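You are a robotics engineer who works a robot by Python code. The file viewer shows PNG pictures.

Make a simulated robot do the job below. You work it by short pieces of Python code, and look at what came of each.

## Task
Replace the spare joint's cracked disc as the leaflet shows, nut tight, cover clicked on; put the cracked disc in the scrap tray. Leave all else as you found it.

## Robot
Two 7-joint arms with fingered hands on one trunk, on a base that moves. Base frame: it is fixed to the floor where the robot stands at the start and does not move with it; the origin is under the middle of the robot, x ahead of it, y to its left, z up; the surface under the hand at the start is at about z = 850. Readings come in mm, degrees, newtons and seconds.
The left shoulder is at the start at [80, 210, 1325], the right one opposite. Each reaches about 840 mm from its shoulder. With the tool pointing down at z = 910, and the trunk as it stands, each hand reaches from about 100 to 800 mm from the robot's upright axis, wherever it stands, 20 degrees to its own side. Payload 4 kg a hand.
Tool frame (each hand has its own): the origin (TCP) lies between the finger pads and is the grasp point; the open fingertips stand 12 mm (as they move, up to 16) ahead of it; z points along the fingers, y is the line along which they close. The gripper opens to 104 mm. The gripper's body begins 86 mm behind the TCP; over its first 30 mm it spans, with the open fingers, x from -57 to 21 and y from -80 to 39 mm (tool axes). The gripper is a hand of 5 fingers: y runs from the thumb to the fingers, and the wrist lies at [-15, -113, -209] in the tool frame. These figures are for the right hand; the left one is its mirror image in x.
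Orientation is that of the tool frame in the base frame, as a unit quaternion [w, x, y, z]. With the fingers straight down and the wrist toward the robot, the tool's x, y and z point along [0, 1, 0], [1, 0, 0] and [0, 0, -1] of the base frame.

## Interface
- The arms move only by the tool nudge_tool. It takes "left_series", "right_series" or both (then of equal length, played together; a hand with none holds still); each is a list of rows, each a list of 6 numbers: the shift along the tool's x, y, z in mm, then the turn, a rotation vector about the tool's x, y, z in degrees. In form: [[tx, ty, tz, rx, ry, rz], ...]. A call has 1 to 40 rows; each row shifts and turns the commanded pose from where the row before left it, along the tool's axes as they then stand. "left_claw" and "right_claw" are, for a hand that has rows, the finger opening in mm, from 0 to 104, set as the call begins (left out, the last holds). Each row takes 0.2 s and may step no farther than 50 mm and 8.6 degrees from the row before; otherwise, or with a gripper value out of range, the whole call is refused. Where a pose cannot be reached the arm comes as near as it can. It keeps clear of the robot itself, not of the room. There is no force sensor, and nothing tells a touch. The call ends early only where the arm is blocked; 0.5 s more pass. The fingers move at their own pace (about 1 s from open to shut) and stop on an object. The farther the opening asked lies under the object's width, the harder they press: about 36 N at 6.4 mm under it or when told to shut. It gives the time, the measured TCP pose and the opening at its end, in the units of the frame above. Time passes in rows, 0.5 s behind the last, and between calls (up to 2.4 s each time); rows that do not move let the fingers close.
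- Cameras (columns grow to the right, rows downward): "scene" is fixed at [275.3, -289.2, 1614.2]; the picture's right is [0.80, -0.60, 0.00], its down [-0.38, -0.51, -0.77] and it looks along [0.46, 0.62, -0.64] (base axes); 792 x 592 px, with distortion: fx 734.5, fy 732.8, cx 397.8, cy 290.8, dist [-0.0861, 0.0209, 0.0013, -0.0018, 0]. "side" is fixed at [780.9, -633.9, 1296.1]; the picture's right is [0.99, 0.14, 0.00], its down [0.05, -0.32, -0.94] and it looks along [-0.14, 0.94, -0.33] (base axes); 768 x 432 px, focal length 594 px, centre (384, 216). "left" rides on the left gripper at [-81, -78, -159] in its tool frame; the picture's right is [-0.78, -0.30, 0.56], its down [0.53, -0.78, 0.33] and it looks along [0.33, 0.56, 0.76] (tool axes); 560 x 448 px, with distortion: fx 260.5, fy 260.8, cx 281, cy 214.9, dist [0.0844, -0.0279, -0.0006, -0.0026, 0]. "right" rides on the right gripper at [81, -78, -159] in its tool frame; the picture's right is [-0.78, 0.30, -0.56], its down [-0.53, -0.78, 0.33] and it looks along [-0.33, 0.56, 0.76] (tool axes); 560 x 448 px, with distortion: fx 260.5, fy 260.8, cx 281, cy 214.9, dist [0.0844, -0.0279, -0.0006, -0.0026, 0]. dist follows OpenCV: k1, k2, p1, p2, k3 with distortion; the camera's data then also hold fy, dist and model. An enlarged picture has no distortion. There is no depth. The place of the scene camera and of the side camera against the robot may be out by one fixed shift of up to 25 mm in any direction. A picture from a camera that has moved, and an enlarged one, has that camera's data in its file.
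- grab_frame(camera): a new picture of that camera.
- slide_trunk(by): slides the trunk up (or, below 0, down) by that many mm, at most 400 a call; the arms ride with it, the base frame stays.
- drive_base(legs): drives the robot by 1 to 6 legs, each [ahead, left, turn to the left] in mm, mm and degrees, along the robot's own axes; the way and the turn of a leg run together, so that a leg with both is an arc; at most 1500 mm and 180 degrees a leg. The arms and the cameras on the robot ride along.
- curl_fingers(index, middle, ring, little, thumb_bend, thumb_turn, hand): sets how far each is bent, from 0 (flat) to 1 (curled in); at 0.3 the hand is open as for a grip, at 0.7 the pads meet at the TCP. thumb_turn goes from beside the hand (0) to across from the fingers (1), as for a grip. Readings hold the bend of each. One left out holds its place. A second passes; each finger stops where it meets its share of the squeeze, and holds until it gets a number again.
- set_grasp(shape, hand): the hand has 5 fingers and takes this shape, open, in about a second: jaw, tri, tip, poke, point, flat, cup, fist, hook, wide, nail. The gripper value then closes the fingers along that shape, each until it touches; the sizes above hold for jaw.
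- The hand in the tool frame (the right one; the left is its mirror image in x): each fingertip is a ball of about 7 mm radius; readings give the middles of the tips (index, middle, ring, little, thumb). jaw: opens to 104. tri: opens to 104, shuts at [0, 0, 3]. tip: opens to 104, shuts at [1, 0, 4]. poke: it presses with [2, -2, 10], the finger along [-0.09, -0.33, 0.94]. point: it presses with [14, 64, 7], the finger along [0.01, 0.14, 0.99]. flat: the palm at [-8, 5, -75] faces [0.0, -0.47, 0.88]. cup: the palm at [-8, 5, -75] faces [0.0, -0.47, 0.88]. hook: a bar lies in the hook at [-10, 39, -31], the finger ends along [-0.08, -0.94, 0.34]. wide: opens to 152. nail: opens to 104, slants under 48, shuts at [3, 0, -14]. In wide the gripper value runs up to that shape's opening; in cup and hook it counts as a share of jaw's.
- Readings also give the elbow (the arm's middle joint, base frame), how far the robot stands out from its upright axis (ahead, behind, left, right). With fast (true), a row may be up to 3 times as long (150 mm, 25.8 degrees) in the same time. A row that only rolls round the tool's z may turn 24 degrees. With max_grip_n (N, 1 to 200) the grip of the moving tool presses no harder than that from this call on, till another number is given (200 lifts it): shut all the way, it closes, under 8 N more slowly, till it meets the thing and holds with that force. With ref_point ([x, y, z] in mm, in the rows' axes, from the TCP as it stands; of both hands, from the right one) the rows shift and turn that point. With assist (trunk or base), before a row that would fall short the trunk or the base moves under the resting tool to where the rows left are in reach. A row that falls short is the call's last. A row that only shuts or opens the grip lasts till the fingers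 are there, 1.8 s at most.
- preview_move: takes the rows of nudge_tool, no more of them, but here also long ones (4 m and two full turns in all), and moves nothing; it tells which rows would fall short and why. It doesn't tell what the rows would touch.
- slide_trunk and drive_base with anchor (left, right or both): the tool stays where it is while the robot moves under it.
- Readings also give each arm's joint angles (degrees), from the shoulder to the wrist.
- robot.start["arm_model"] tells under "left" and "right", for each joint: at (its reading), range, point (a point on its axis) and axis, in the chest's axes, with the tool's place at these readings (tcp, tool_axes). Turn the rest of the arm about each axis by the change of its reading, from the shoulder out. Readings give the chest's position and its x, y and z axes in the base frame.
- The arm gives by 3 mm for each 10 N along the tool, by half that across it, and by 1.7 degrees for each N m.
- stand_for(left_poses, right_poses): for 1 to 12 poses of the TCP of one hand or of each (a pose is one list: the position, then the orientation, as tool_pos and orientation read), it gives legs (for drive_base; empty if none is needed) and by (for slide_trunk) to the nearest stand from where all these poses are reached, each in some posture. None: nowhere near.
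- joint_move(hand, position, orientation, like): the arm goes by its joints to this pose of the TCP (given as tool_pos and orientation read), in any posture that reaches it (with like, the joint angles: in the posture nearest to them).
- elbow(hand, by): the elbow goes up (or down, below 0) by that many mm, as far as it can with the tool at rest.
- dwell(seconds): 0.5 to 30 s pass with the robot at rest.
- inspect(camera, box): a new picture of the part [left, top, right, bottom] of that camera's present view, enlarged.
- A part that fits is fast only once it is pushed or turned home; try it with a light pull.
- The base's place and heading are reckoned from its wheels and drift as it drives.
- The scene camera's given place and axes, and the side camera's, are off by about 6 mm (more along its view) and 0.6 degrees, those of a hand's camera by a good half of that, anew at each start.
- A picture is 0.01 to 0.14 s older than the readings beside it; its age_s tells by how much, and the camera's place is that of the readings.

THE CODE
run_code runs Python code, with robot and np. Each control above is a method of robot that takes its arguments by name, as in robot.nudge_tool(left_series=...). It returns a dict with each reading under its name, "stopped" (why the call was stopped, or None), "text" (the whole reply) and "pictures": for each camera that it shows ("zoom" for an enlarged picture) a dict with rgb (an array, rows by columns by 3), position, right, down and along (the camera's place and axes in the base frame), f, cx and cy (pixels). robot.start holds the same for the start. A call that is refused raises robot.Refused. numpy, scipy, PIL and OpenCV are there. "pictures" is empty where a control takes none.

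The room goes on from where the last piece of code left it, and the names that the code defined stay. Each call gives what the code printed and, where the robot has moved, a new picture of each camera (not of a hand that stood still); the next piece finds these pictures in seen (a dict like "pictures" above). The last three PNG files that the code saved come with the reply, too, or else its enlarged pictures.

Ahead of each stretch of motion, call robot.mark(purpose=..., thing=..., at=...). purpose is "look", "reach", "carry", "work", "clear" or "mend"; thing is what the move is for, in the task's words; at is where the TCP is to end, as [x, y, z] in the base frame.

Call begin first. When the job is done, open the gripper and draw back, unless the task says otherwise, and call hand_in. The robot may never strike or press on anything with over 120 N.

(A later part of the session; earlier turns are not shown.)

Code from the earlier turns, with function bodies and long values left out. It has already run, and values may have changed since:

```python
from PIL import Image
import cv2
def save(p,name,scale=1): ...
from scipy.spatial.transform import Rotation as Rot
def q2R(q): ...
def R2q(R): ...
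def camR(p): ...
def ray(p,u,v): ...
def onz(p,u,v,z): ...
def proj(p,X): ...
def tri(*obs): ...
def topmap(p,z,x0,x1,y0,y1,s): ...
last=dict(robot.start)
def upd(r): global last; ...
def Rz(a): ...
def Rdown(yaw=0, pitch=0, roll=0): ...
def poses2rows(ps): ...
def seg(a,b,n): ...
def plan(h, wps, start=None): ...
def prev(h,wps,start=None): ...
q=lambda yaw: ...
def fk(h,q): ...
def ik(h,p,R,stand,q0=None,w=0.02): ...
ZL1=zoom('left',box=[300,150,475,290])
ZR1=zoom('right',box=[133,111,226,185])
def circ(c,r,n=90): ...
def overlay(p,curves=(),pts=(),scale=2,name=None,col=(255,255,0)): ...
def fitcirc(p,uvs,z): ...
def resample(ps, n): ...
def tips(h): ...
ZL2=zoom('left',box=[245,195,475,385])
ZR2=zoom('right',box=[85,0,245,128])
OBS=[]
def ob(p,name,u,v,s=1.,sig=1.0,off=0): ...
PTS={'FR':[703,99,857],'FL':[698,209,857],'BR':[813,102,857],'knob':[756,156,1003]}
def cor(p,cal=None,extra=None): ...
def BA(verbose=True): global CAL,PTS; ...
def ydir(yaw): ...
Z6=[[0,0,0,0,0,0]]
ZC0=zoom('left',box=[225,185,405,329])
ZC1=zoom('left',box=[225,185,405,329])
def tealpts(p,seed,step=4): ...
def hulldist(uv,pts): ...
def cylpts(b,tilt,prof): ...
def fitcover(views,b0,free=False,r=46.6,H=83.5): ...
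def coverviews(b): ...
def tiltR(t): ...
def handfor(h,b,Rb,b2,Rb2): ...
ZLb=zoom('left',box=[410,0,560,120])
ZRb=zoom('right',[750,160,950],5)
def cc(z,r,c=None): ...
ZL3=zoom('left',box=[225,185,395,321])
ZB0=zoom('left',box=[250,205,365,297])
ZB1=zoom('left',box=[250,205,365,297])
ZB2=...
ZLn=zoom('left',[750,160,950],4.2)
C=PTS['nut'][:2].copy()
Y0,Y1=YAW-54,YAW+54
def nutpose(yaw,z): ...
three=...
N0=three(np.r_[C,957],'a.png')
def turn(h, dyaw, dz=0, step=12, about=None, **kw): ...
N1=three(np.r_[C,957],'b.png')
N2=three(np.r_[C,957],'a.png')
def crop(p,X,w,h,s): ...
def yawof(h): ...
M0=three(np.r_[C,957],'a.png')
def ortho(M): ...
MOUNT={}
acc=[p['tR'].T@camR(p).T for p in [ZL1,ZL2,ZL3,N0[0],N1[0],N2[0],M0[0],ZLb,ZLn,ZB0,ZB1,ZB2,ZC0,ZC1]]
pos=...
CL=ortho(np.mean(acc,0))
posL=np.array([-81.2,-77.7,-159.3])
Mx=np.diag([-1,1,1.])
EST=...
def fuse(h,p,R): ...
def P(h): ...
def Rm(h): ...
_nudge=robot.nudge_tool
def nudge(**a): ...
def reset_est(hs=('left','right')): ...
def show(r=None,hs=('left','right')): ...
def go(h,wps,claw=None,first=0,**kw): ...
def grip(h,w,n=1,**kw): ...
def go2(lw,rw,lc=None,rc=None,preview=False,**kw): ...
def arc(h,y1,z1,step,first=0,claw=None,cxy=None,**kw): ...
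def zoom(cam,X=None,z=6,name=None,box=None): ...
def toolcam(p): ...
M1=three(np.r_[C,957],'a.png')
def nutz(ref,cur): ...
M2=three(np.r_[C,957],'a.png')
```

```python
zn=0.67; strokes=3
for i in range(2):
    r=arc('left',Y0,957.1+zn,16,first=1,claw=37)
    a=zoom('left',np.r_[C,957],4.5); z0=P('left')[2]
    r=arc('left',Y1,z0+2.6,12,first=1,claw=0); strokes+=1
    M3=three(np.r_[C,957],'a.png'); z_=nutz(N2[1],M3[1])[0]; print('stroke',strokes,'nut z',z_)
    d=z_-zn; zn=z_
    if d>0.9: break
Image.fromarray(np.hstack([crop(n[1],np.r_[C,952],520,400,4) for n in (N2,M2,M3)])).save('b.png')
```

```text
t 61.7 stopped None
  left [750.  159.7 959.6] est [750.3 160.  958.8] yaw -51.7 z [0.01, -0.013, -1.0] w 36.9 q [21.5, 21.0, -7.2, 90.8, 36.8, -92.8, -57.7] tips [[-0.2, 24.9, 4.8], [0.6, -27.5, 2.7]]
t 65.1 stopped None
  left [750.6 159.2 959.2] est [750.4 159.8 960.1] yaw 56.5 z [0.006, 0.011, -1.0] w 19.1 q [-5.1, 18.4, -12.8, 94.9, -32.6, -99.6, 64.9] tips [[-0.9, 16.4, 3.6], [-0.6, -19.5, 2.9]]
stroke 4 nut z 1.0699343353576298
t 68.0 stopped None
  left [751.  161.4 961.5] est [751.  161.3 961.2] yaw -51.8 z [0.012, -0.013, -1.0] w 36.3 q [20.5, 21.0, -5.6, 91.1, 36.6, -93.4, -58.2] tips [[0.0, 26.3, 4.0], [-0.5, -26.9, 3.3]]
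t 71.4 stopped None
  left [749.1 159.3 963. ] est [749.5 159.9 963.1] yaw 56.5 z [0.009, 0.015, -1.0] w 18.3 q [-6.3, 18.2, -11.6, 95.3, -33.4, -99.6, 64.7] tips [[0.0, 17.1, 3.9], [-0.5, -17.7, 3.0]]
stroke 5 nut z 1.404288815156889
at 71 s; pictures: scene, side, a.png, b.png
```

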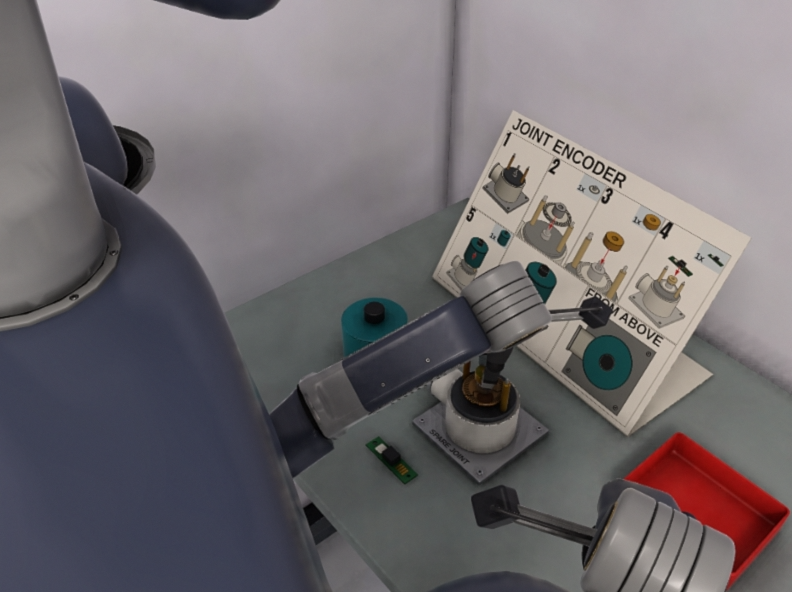

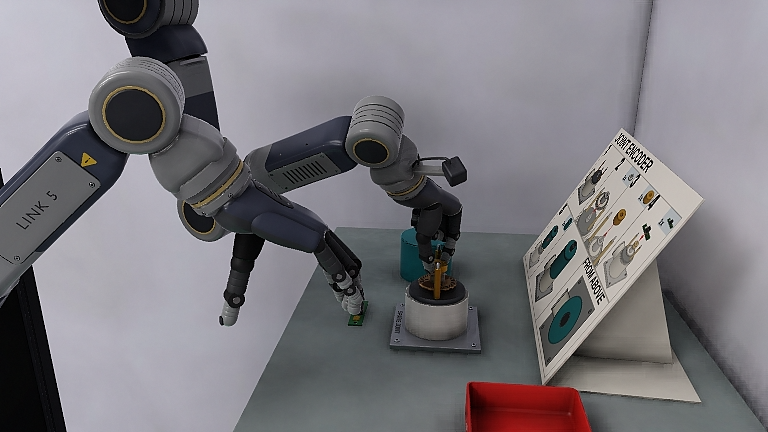

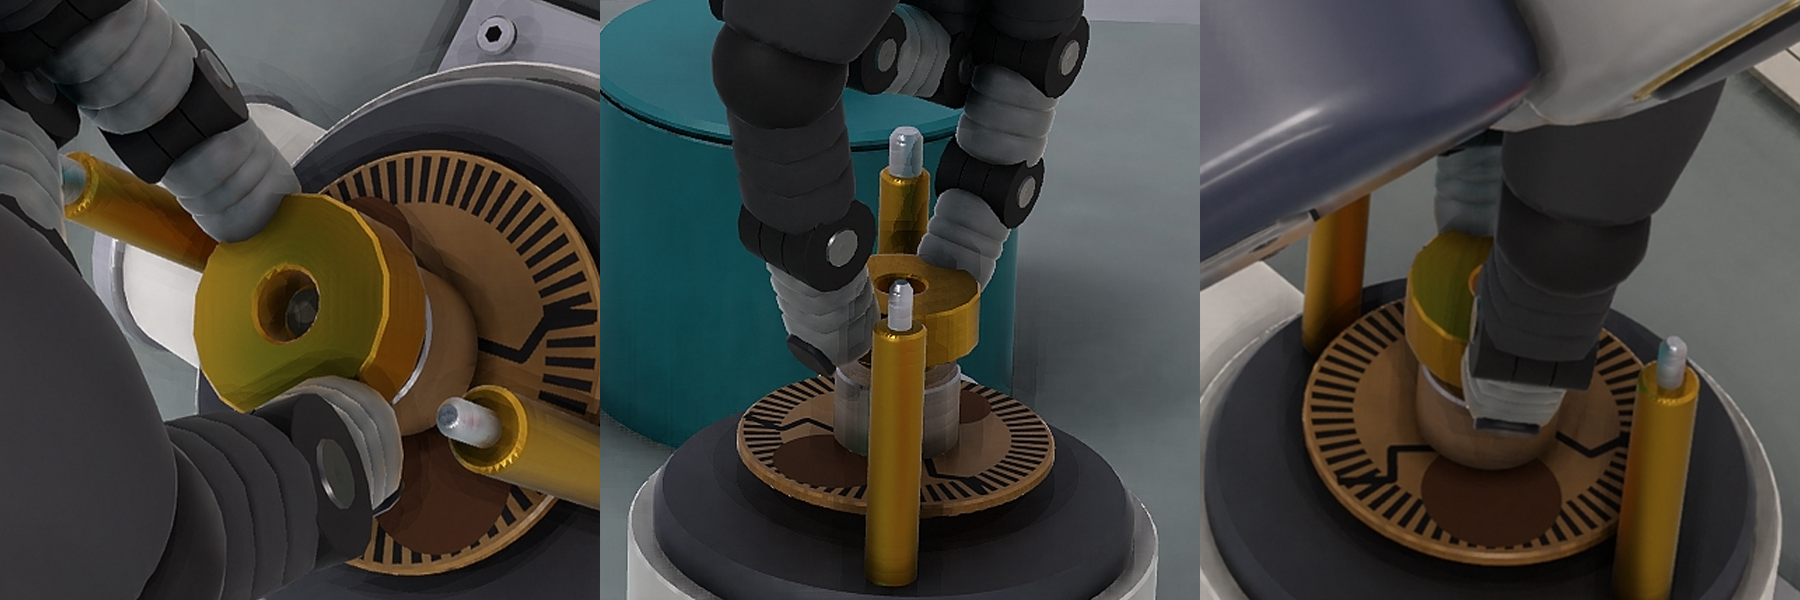

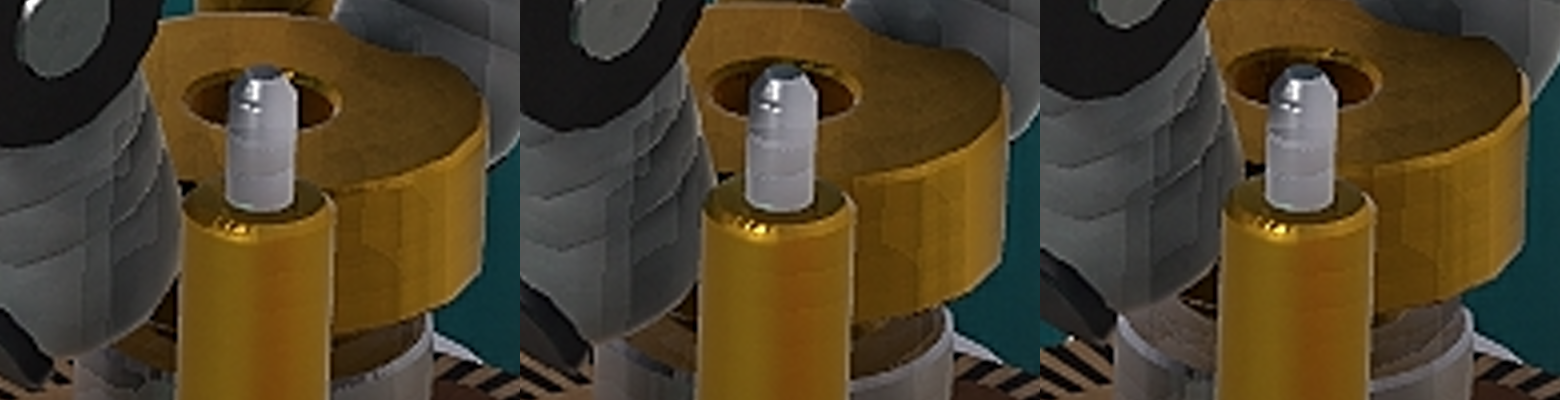

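```python
zc=961.2+2.6   # commanded height at the end of the last stroke
def unscrew(n):
    global zn,zc,strokes,M3
    for i in range(n):
        want=957.1+zn
        r=arc('left',Y0,P('left')[2]+(want-zc),20,first=1,claw=37)
        a=zoom('left',np.r_[C,957],4.5); z0=P('left')[2]
        r=arc('left',Y1,z0+2.4,14,first=1,claw=0); strokes+=1; zc=z0+2.4
        M3=three(np.r_[C,957],'a.png'); z_=nutz(N2[1],M3[1])[0]; print('stroke',strokes,'nut z',z_)
        d=z_-zn; zn=z_
        if d>0.8 or d<0.15: break
    Image.fromarray(np.hstack([crop(n[1],np.r_[C,952],520,400,4) for n in (N2,M2,M3)])).save('b.png')
unscrew(3)
```

```text
t 74.2 stopped None
  left [749.7 160.4 957.8] est [750.2 160.4 957.6] yaw -51.7 z [0.008, -0.01, -1.0] w 36.9 q [21.5, 21.0, -7.3, 90.6, 36.6, -92.8, -57.7] tips [[0.5, 26.1, 4.1], [0.0, -27.2, 3.0]]
t 76.9 stopped None
  left [748.1 160.1 958.6] est [749.  160.3 959.2] yaw 56.6 z [0.006, 0.01, -1.0] w 17.9 q [-5.0, 18.2, -12.7, 94.9, -32.6, -99.4, 65.0] tips [[0.7, 15.7, 3.6], [2.4, -18.5, 3.5]]
stroke 6 nut z 1.872385086875852
t 79.6 stopped None
  left [751.7 160.6 959.8] est [751.3 160.5 958.8] yaw -51.7 z [0.009, -0.01, -1.0] w 36.9 q [20.4, 21.2, -5.9, 90.8, 36.2, -93.2, -57.8] tips [[-0.1, 26.3, 3.2], [0.5, -27.0, 3.0]]
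t 82.6 stopped None
  left [750.  160.8 961.6] est [750.  160.7 961.8] yaw 56.6 z [0.014, 0.012, -1.0] w 20.0 q [-6.2, 17.9, -11.6, 95.4, -33.3, -99.1, 64.9] tips [[-0.8, 16.9, 4.3], [-0.2, -17.9, 2.5]]
stroke 7 nut z 2.2736104626349634
t 85.4 stopped None
  left [750.5 158.8 959.2] est [750.6 159.5 959.1] yaw -51.7 z [0.003, -0.01, -1.0] w 37.5 q [21.6, 21.5, -7.8, 90.7, 36.6, -93.4, -57.0] tips [[0.8, 25.7, 3.7], [0.5, -26.7, 3.2]]
t 88.4 stopped None
  left [750.  159.8 960.8] est [750.  160.2 961. ] yaw 56.5 z [0.007, 0.009, -1.0] w 16.9 q [-4.9, 18.6, -13.0, 94.9, -32.5, -99.7, 64.9] tips [[-1.8, 16.2, 3.9], [0.2, -17.7, 3.0]]
stroke 8 nut z 2.6748358383940745
at 88 s; pictures: scene, side, a.png, b.png
```

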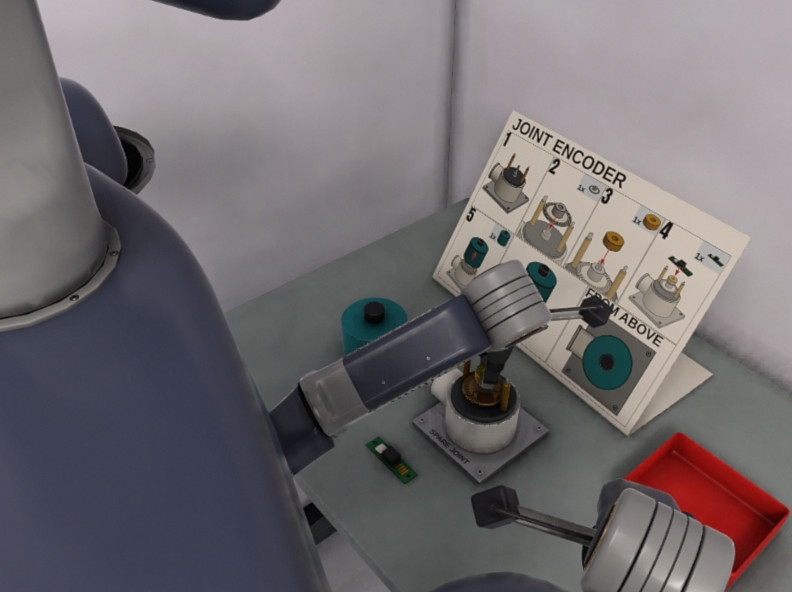

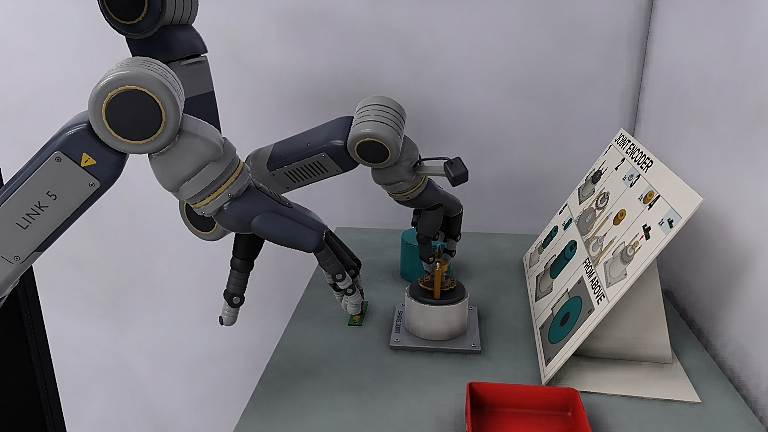

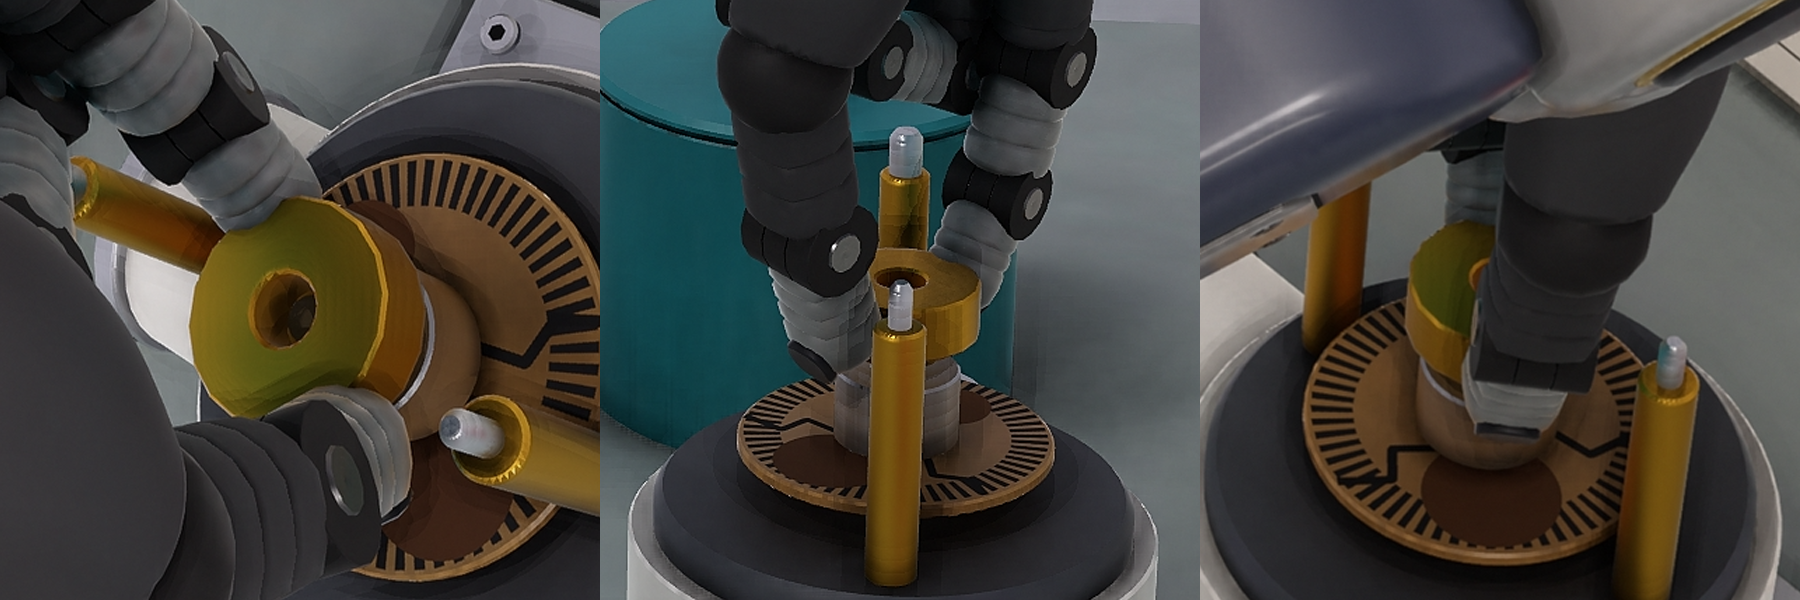

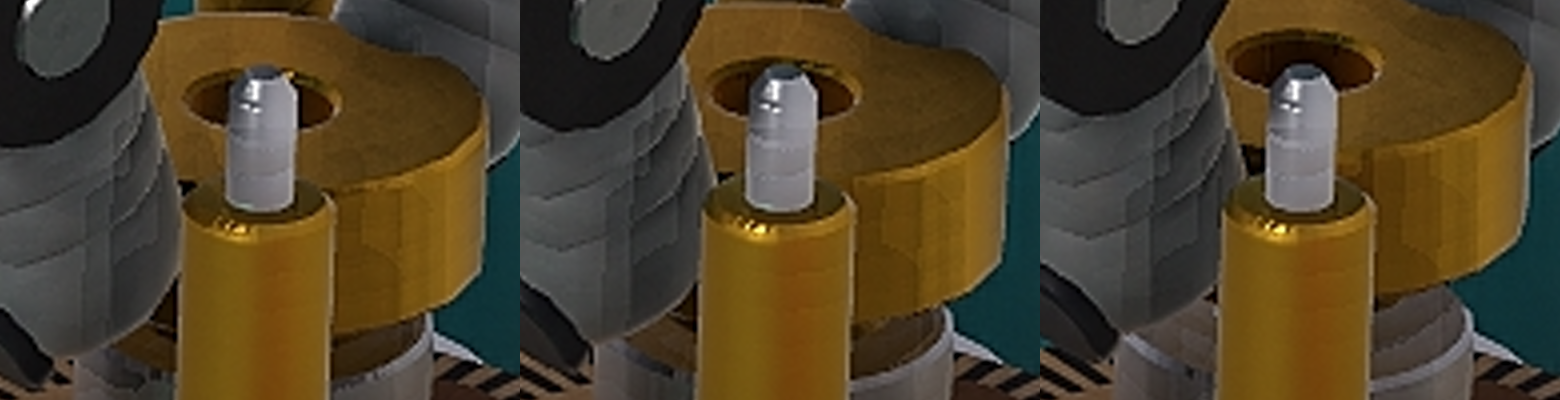

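```python
unscrew(4)
```

```text
t 91.2 stopped None
  left [753.  161.2 960.2] est [752.  160.8 959.7] yaw -51.5 z [0.012, -0.013, -1.0] w 37.3 q [20.7, 21.2, -6.1, 90.9, 36.5, -93.1, -57.9] tips [[-1.0, 25.5, 3.7], [-0.1, -27.2, 3.0]]
t 94.3 stopped None
  left [749.  159.9 961. ] est [749.5 160.2 961.7] yaw 56.6 z [0.005, 0.013, -1.0] w 22.0 q [-6.0, 18.3, -11.9, 95.2, -33.2, -99.9, 64.6] tips [[-0.3, 17.9, 2.7], [-0.4, -17.1, 2.8]]
stroke 9 nut z 3.0091903181933337
t 96.8 stopped None
  left [751.4 161.2 960.2] est [751.1 160.8 959.6] yaw -51.7 z [0.006, -0.013, -1.0] w 39.7 q [22.1, 21.6, -8.0, 90.4, 37.1, -93.1, -57.4] tips [[-0.1, 25.9, 3.9], [-1.0, -26.0, 3.3]]
t 100.1 stopped None
  left [749.2 159.5 961.1] est [749.6 160.  961.5] yaw 56.3 z [0.01, 0.013, -1.0] w 19.6 q [-4.5, 18.1, -13.5, 95.4, -32.6, -99.5, 64.9] tips [[-0.2, 16.1, 3.7], [-3.7, -18.6, 3.5]]
stroke 10 nut z 3.343544797992593
t 102.8 stopped None
  left [750.9 161.5 961.3] est [750.8 161.  960.6] yaw -51.8 z [0.01, -0.011, -1.0] w 37.2 q [21.0, 21.3, -6.3, 90.9, 36.7, -93.6, -58.0] tips [[-0.1, 24.7, 4.1], [0.2, -27.3, 3.0]]
t 105.9 stopped None
  left [747.7 160.1 962.4] est [748.8 160.3 962.7] yaw 56.7 z [0.007, 0.014, -1.0] w 21.4 q [-5.9, 18.4, -12.1, 95.3, -33.2, -100.1, 64.7] tips [[-0.2, 17.0, 3.4], [-2.4, -19.2, 3.2]]
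stroke 11 nut z 3.811641069711556
t 109.2 stopped None
  left [752.2 160.5 958.9] est [751.5 160.4 959.4] yaw -51.5 z [0.008, -0.012, -1.0] w 36.1 q [22.1, 21.3, -8.4, 90.8, 36.8, -92.7, -57.1] tips [[-0.8, 26.5, 4.0], [0.3, -26.2, 2.3]]
t 111.9 stopped None
  left [749.1 161.1 961.3] est [749.5 160.9 961.6] yaw 56.6 z [0.007, 0.014, -1.0] w 20.2 q [-4.4, 18.3, -13.6, 95.1, -32.6, -99.7, 65.1] tips [[0.6, 15.8, 3.9], [2.0, -19.7, 1.9]]
stroke 12 nut z 4.012253757591111
at 112 s; pictures: scene, left, side, a.png, b.png
```

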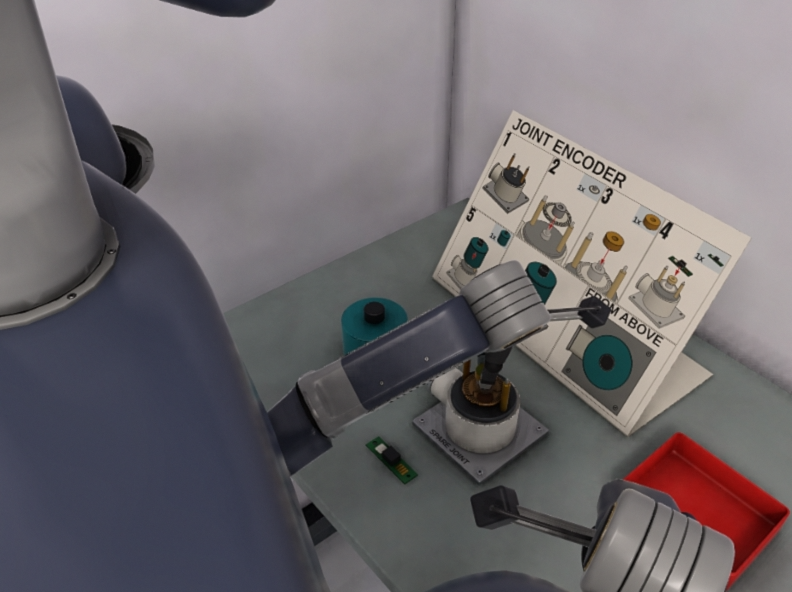

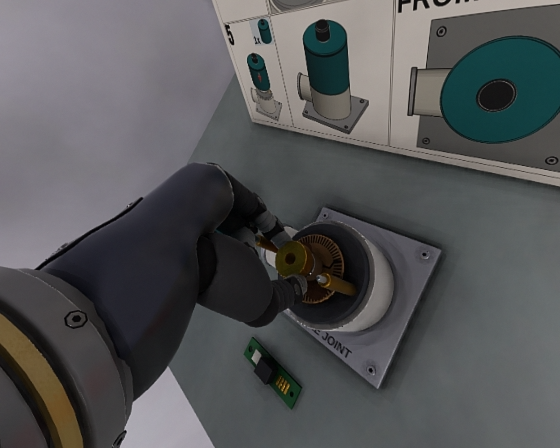

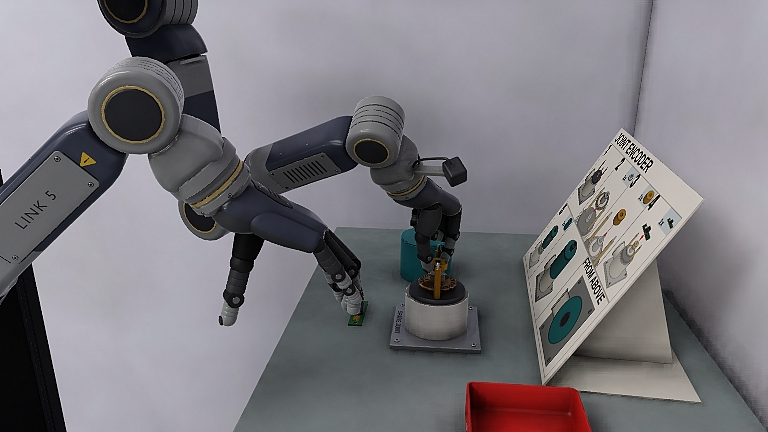

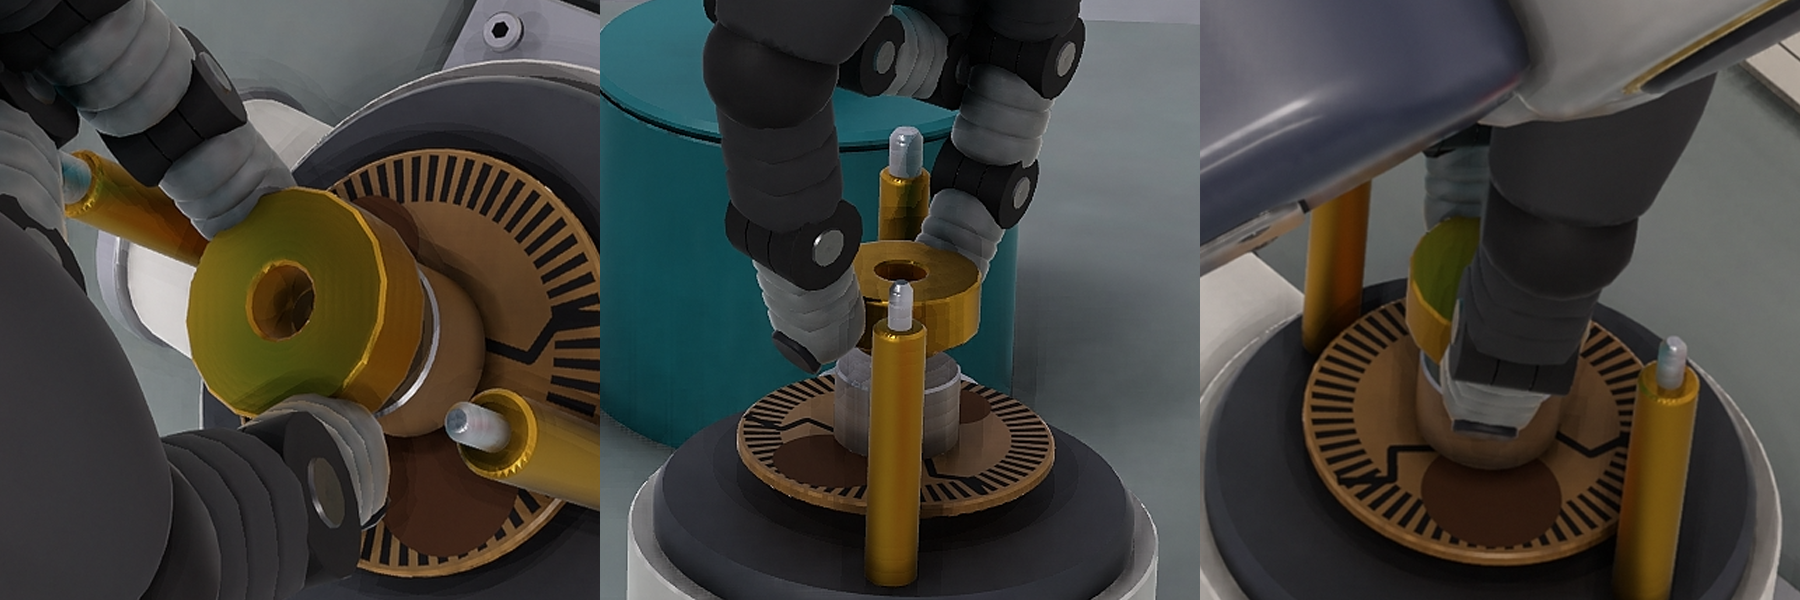

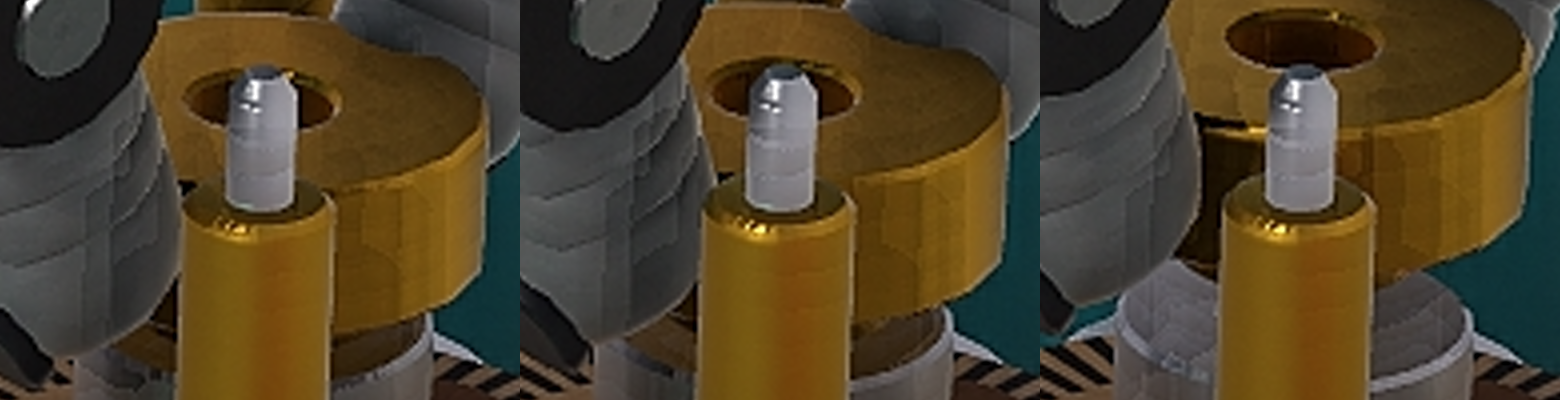

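```python
zc-=0.8
unscrew(3)
```

```text
t 114.6 stopped None
  left [752.7 159.4 963.8] est [751.8 159.8 962.6] yaw -52.0 z [0.01, -0.013, -1.0] w 38.1 q [21.0, 21.7, -6.8, 90.8, 36.8, -93.6, -57.6] tips [[0.6, 26.2, 4.0], [0.3, -25.6, 2.5]]
t 117.7 stopped None
  left [747.5 161.8 963.7] est [748.7 161.3 964.4] yaw 56.6 z [0.01, 0.01, -1.0] w 18.6 q [-5.5, 18.3, -12.1, 95.5, -32.9, -99.8, 64.5] tips [[-2.1, 16.1, 4.3], [-2.3, -17.6, 2.8]]
stroke 13 nut z 4.547220925269927
t 120.5 stopped None
  left [752.1 158.6 962.1] est [751.5 159.4 961.4] yaw -51.8 z [0.006, -0.009, -1.0] w 38.8 q [22.1, 21.7, -8.4, 90.7, 36.9, -93.2, -56.9] tips [[-0.7, 25.5, 3.8], [0.0, -27.1, 3.1]]
t 123.4 stopped None
  left [751.1 159.9 964.5] est [750.6 160.2 964.2] yaw 56.6 z [0.014, 0.012, -1.0] w 20.0 q [-4.6, 18.6, -13.5, 95.4, -32.8, -99.8, 65.1] tips [[0.9, 15.8, 3.9], [0.7, -18.8, 2.9]]
stroke 14 nut z 6.218993324266223
at 123 s; pictures: scene, left, side, a.png, b.png
```

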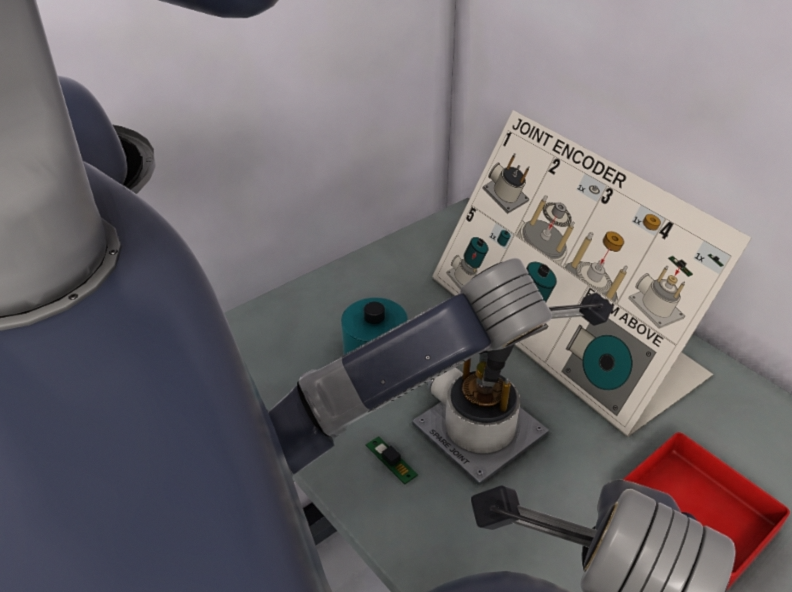

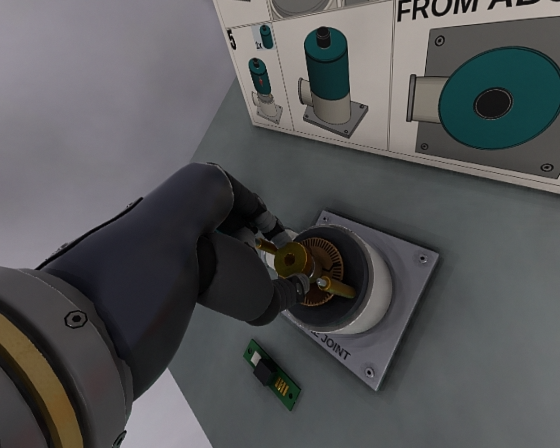

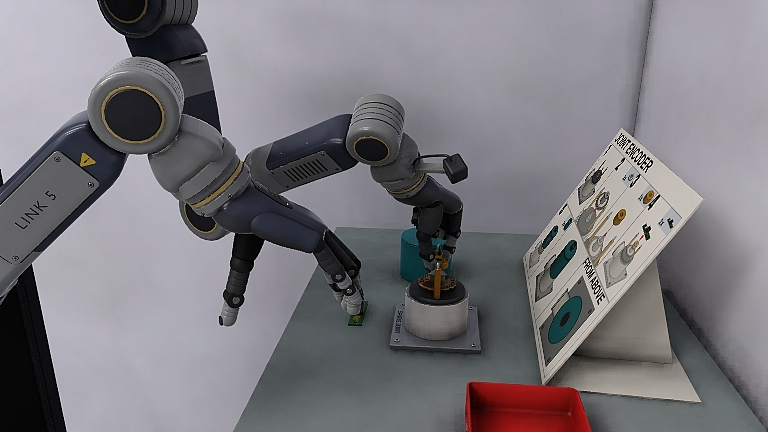

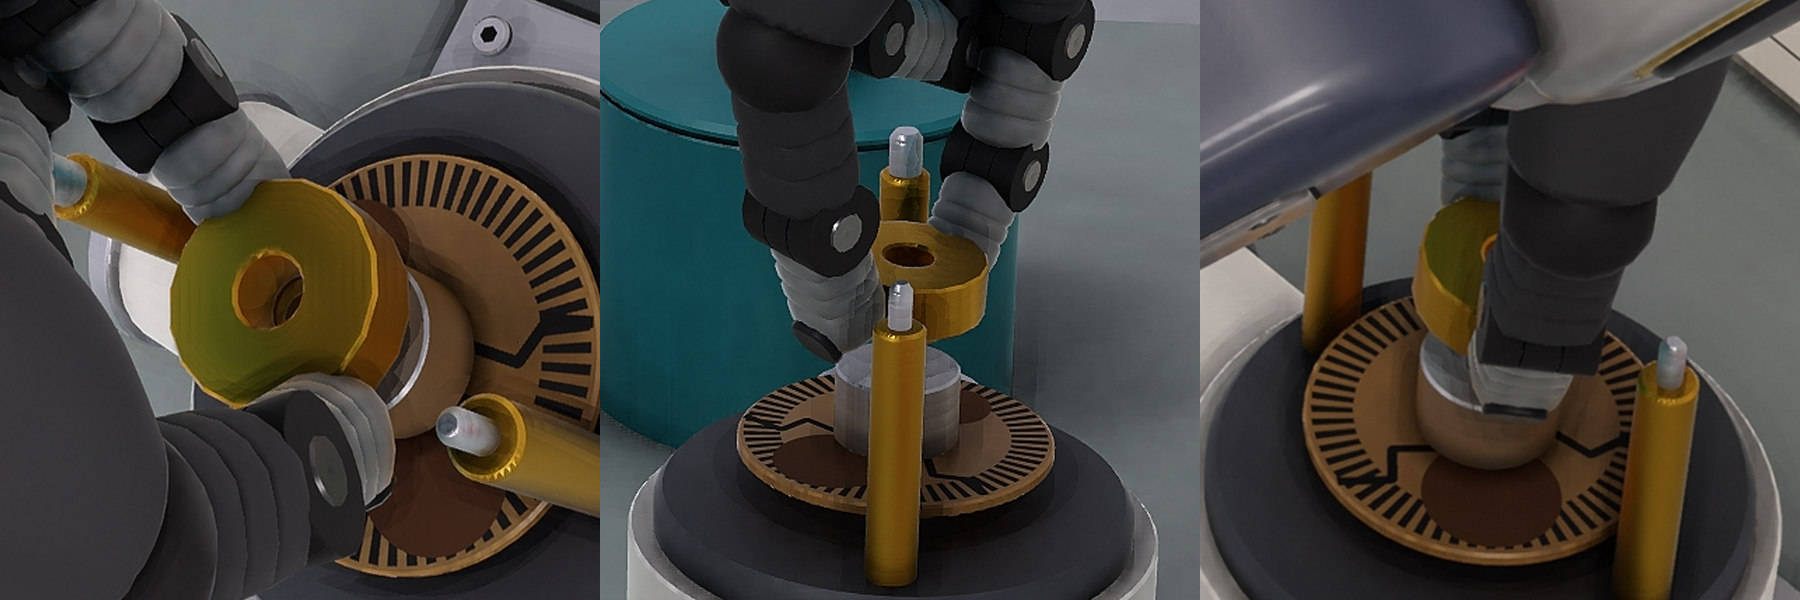

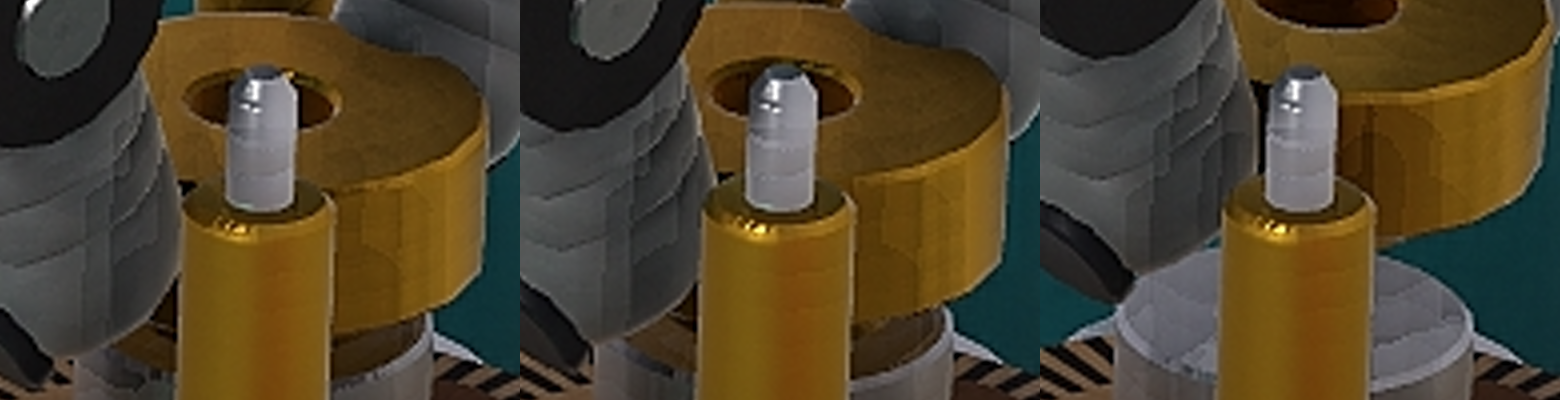

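```python
NUTFREE=M3
PARK=np.array([750,325,1015.])
W=[(P('left')+[0,0,10],None,4),(P('left')+[0,0,40],None,12),([750,240,1015],Rdown(15,-0.8),20,9.5*0.8),(PARK,Rdown(-30,-0.8),20)]
r=prev('left',W)
if 'every row is in reach' in r['text']:
    robot.mark(purpose='carry',thing='nut',at=PARK.tolist())
    r=go('left',W)
    robot.mark(purpose='reach',thing='cracked disc',at=np.r_[C,943].tolist())
    r=upd(robot.set_grasp(shape='tip',hand='right')); print(r['right_fingertips'])
    ZLs=zoom('left',np.r_[C,945],5); ZSs=zoom('scene',np.r_[C,945],6); ZIs=zoom('side',np.r_[C,945],6); ZRs=zoom('right',np.r_[C,945],6)
    Image.fromarray(np.vstack([np.hstack([crop(ZLs,np.r_[C,950],700,600,2.5),crop(ZRs,np.r_[C,950],700,600,2.5)]),np.hstack([crop(ZSs,np.r_[C,950],700,600,2.5),crop(ZIs,np.r_[C,950],700,600,2.5)])])).save('a.png')
    a=zoom('left',box=[250,210,343,284]); save(a,'b.png',1.5)
```

```text
18 every row is in reach
left fingertips at the last pose, as now bent (base frame): [[765.0, 317.0, 1011.0], [753.0, 333.0, 1074.0], [760.0, 349.0, 1081.0], [764.0, 360.0, 1086.0], [735.0, 334.0, 1012.0]]
t 128.1 stopped None
  left [ 751.6  324.5 1014.2] est [ 751.2  324.6 1014.4] yaw -30.1 z [0.0, -0.011, -1.0] w 20.1 q [35.2, 31.7, 1.7, 87.7, 33.9, -100.8, -54.5] tips [[-0.4, 15.7, 3.0], [-0.5, -19.3, 2.7]]
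[[0.7, 57.2, 3.9], [-9.2, -2.9, -46.7], [-24.4, -7.5, -52.7], [-37.0, -9.3, -57.2], [-0.2, -58.8, 2.0]]
at 129 s; pictures: scene, left, side, a.png, b.png
```

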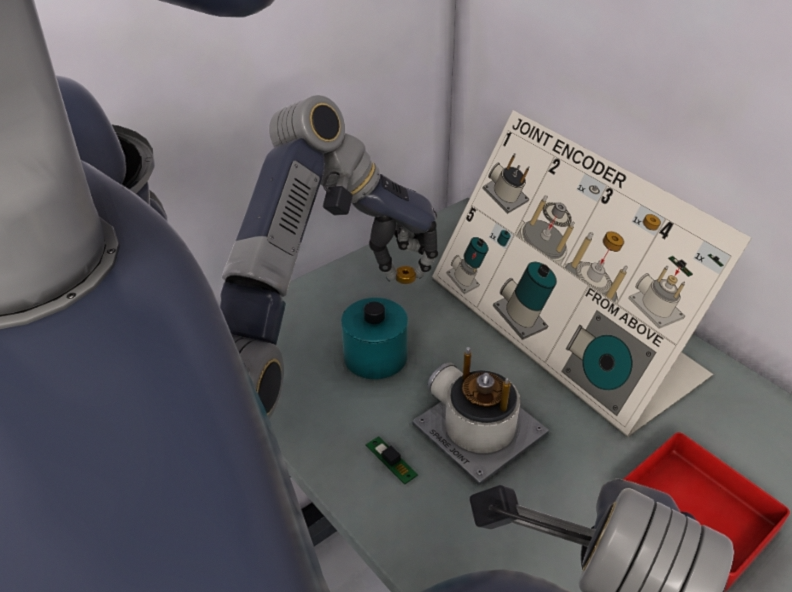

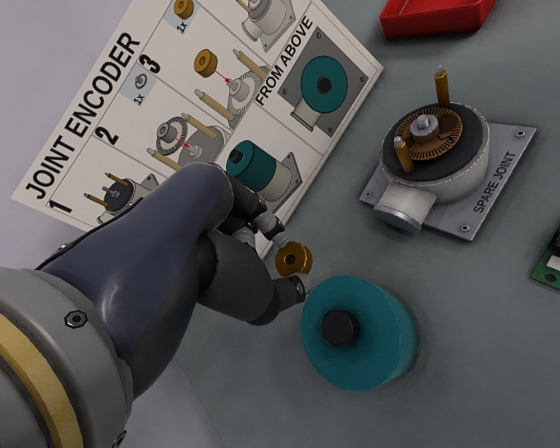

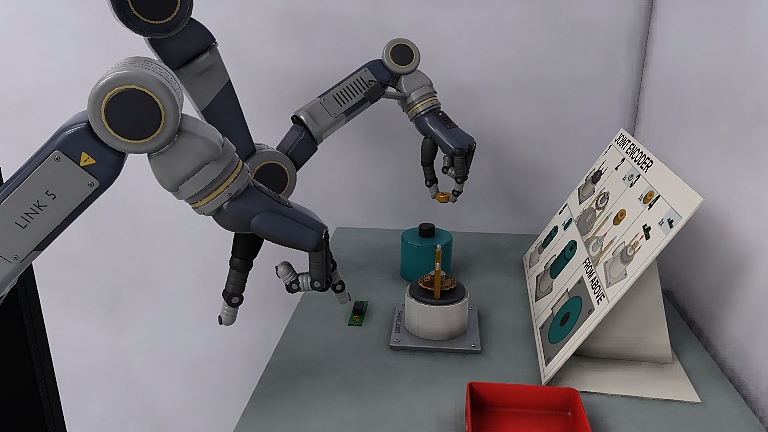

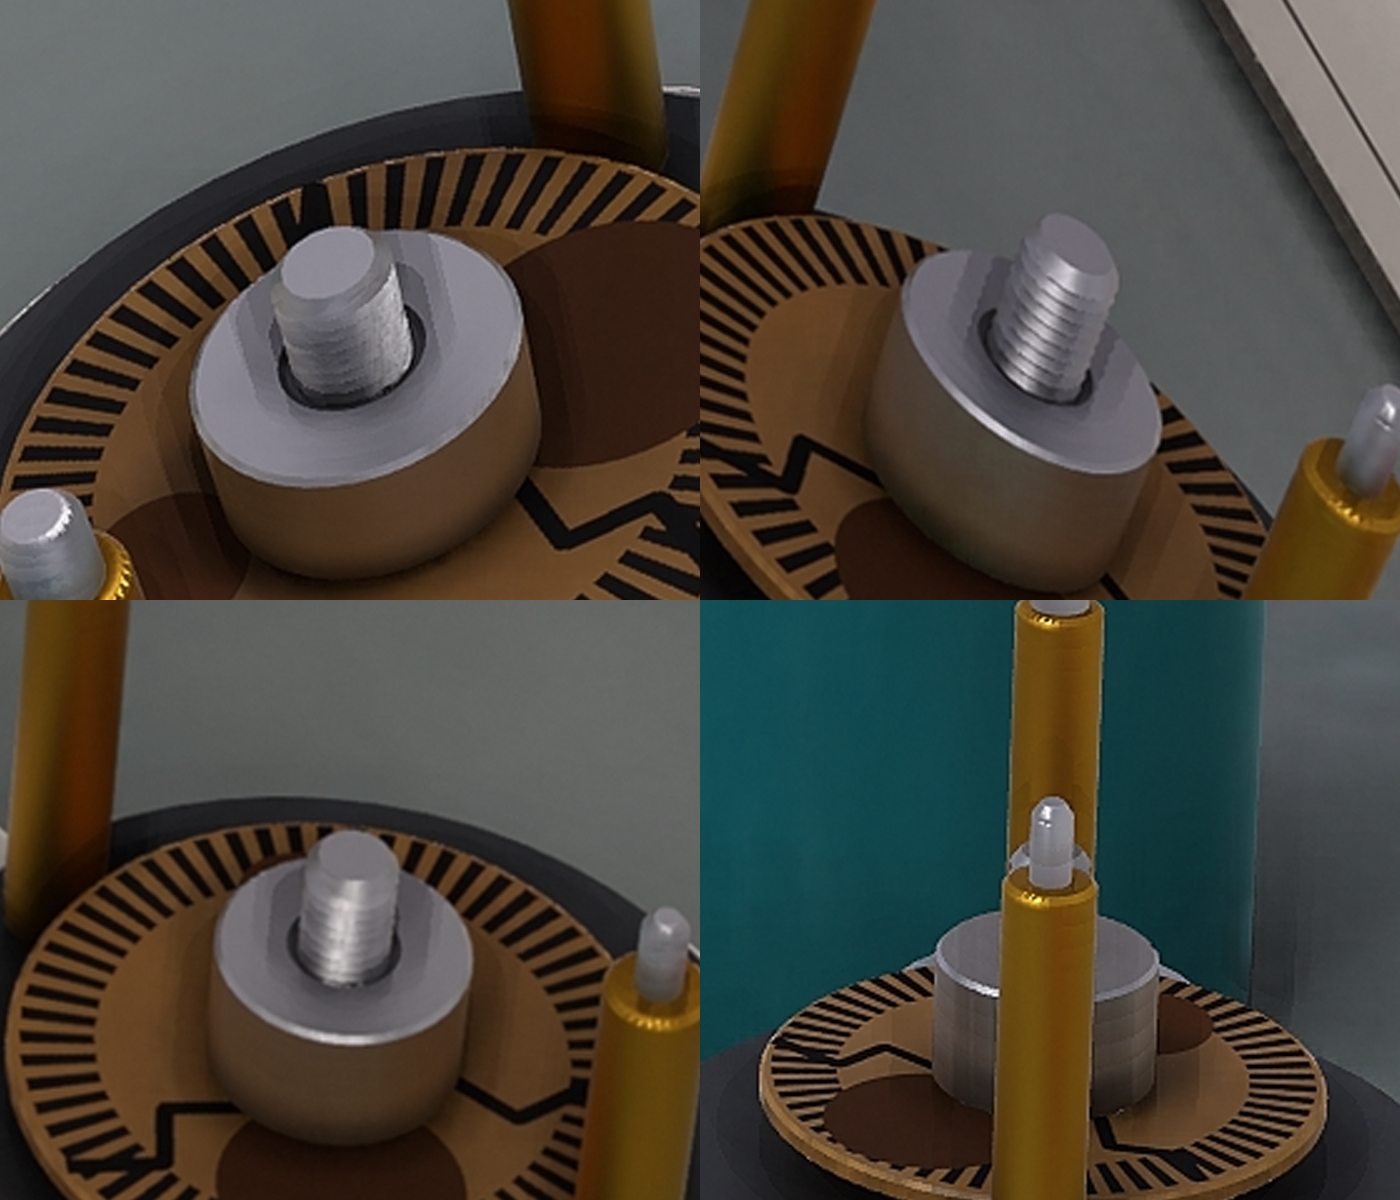

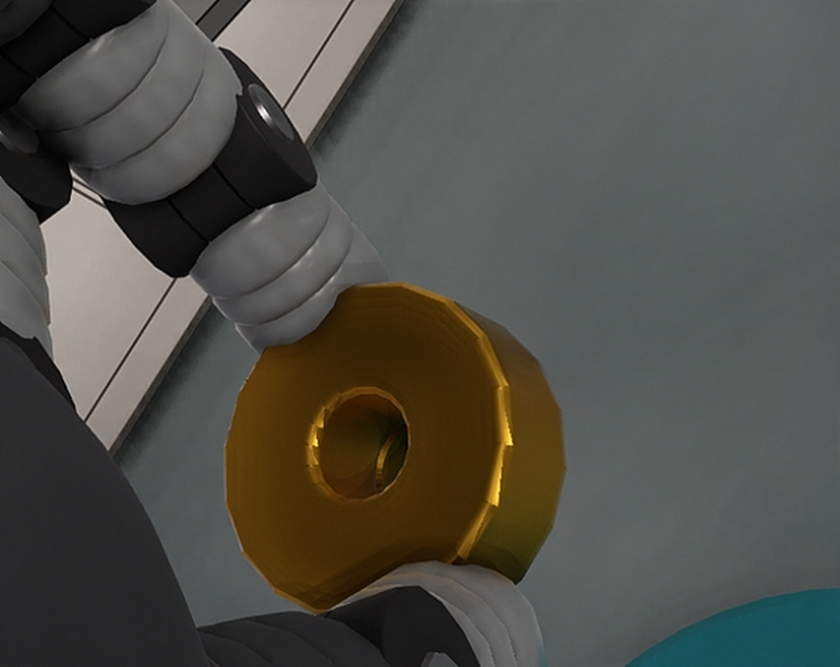

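```python
def uncrop(p,X,w,h,s,a,b):
    u,v=proj(cor(p),X); return u+(a-w/2)/s,v+(b-h/2)/s
X_=np.r_[C,950]; new=[]
for p,o,sh,hb in [(ZLs,(0,0),(327,267),(357,355)),(ZRs,(700,0),(1072,244),(1031,358)),(ZSs,(0,600),(353,857),(343,948)),(ZIs,(700,600),(1050,855),(1048,957))]:
    new.append((p,'shaft',*uncrop(p,X_,700,600,2.5,sh[0]-o[0],sh[1]-o[1]),1.0)); new.append((p,'hub',*uncrop(p,X_,700,600,2.5,hb[0]-o[0],hb[1]-o[1]),1.5))
OBS+=new
import io,contextlib
buf=io.StringIO()
with contextlib.redirect_stdout(buf): BA()
print('\n'.join(l for l in buf.getvalue().splitlines() if l.split()[0] in('scene','side','left','right','shaft','hub','nut','pinL','pinR','rms')))
YR=33
def hubpose(c,yaw,z):
    R=Rdown(yaw,-0.8); return np.r_[c[:2],z]-R@np.array([0.4,-0.2,0]),R
ph,Rh=hubpose(C,YR,943)
W=[([700,50,1020],Rdown(32),32),(ph+[-8,-14,62],Rh,25),(ph+[0,0,45],Rh,14)]
r=prev('right',W+[(ph,None,10)])
if 'every row is in reach' in r['text']:
    robot.mark(purpose='reach',thing='cracked disc',at=ph.tolist())
    r=go('right',W,claw=33)
    ZR4=zoom('right',box=[215,180,385,316]); overlay(cor(ZR4),pts=[PTS[k] for k in('shaft','hub','pinL','pinR')]+list(tips('right')[[0,4]]),name='a.png')
    ZI4=zoom('side',np.r_[C,970],6); overlay(cor(ZI4),pts=list(tips('right')[[0,4]]),scale=1.5,name='b.png')
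    TR4=tips('right')
```

```text
scene [-1.71, -6.99, -0.18, 0.27, 0.29, 0.39]
side [3.58, -13.16, -12.53, -0.21, 0.13, 0.1]
left [-3.89, 1.7, -3.12, -0.41, 0.09, 0.24]
right [0.81, 2.51, -3.86, 0.07, 0.16, -0.19]
hub [750.2 160.3 943.9] +- [0.5 0.5 0.7]
nut [750.3 160.2 958.2] +- [0.5 0.5 0.6]
pinL [749.  194.5 975. ] +- [0.4 0.5 0.6]
pinR [751.7 126.5 975.1] +- [0.4 0.5 0.6]
shaft [750.5 160.6 954.7] +- [0.4 0.5 0.6]
rms 0.4527963708768693 worst [('scene', 'tip', [-1.5, -1.1]), ('right', 'kFR', [-0.5, -1.4]), ('left', 'bFR', [-1.1, -0.7]), ('scene', 'tip', [1.1, 0.0])]
19 every row is in reach
right fingertips at the last pose, as now bent (base frame): [[796.0, 191.0, 941.0], [750.0, 149.0, 989.0], [756.0, 133.0, 996.0], [760.0, 122.0, 1000.0], [699.0, 126.0, 941.0]]
t 132.9 stopped None
  right [749.  157.5 987.5] est [749.5 158.2 987.6] yaw 33.1 z [0.005, 0.004, -1.0] w 31.2 q [-59.9, 43.4, 23.3, 66.4, -19.3, -69.2, 4.6] tips [[0.4, 23.2, 4.1], [-0.2, -25.1, 3.3]]
at 133 s; pictures: scene, right, side, a.png, b.png
```

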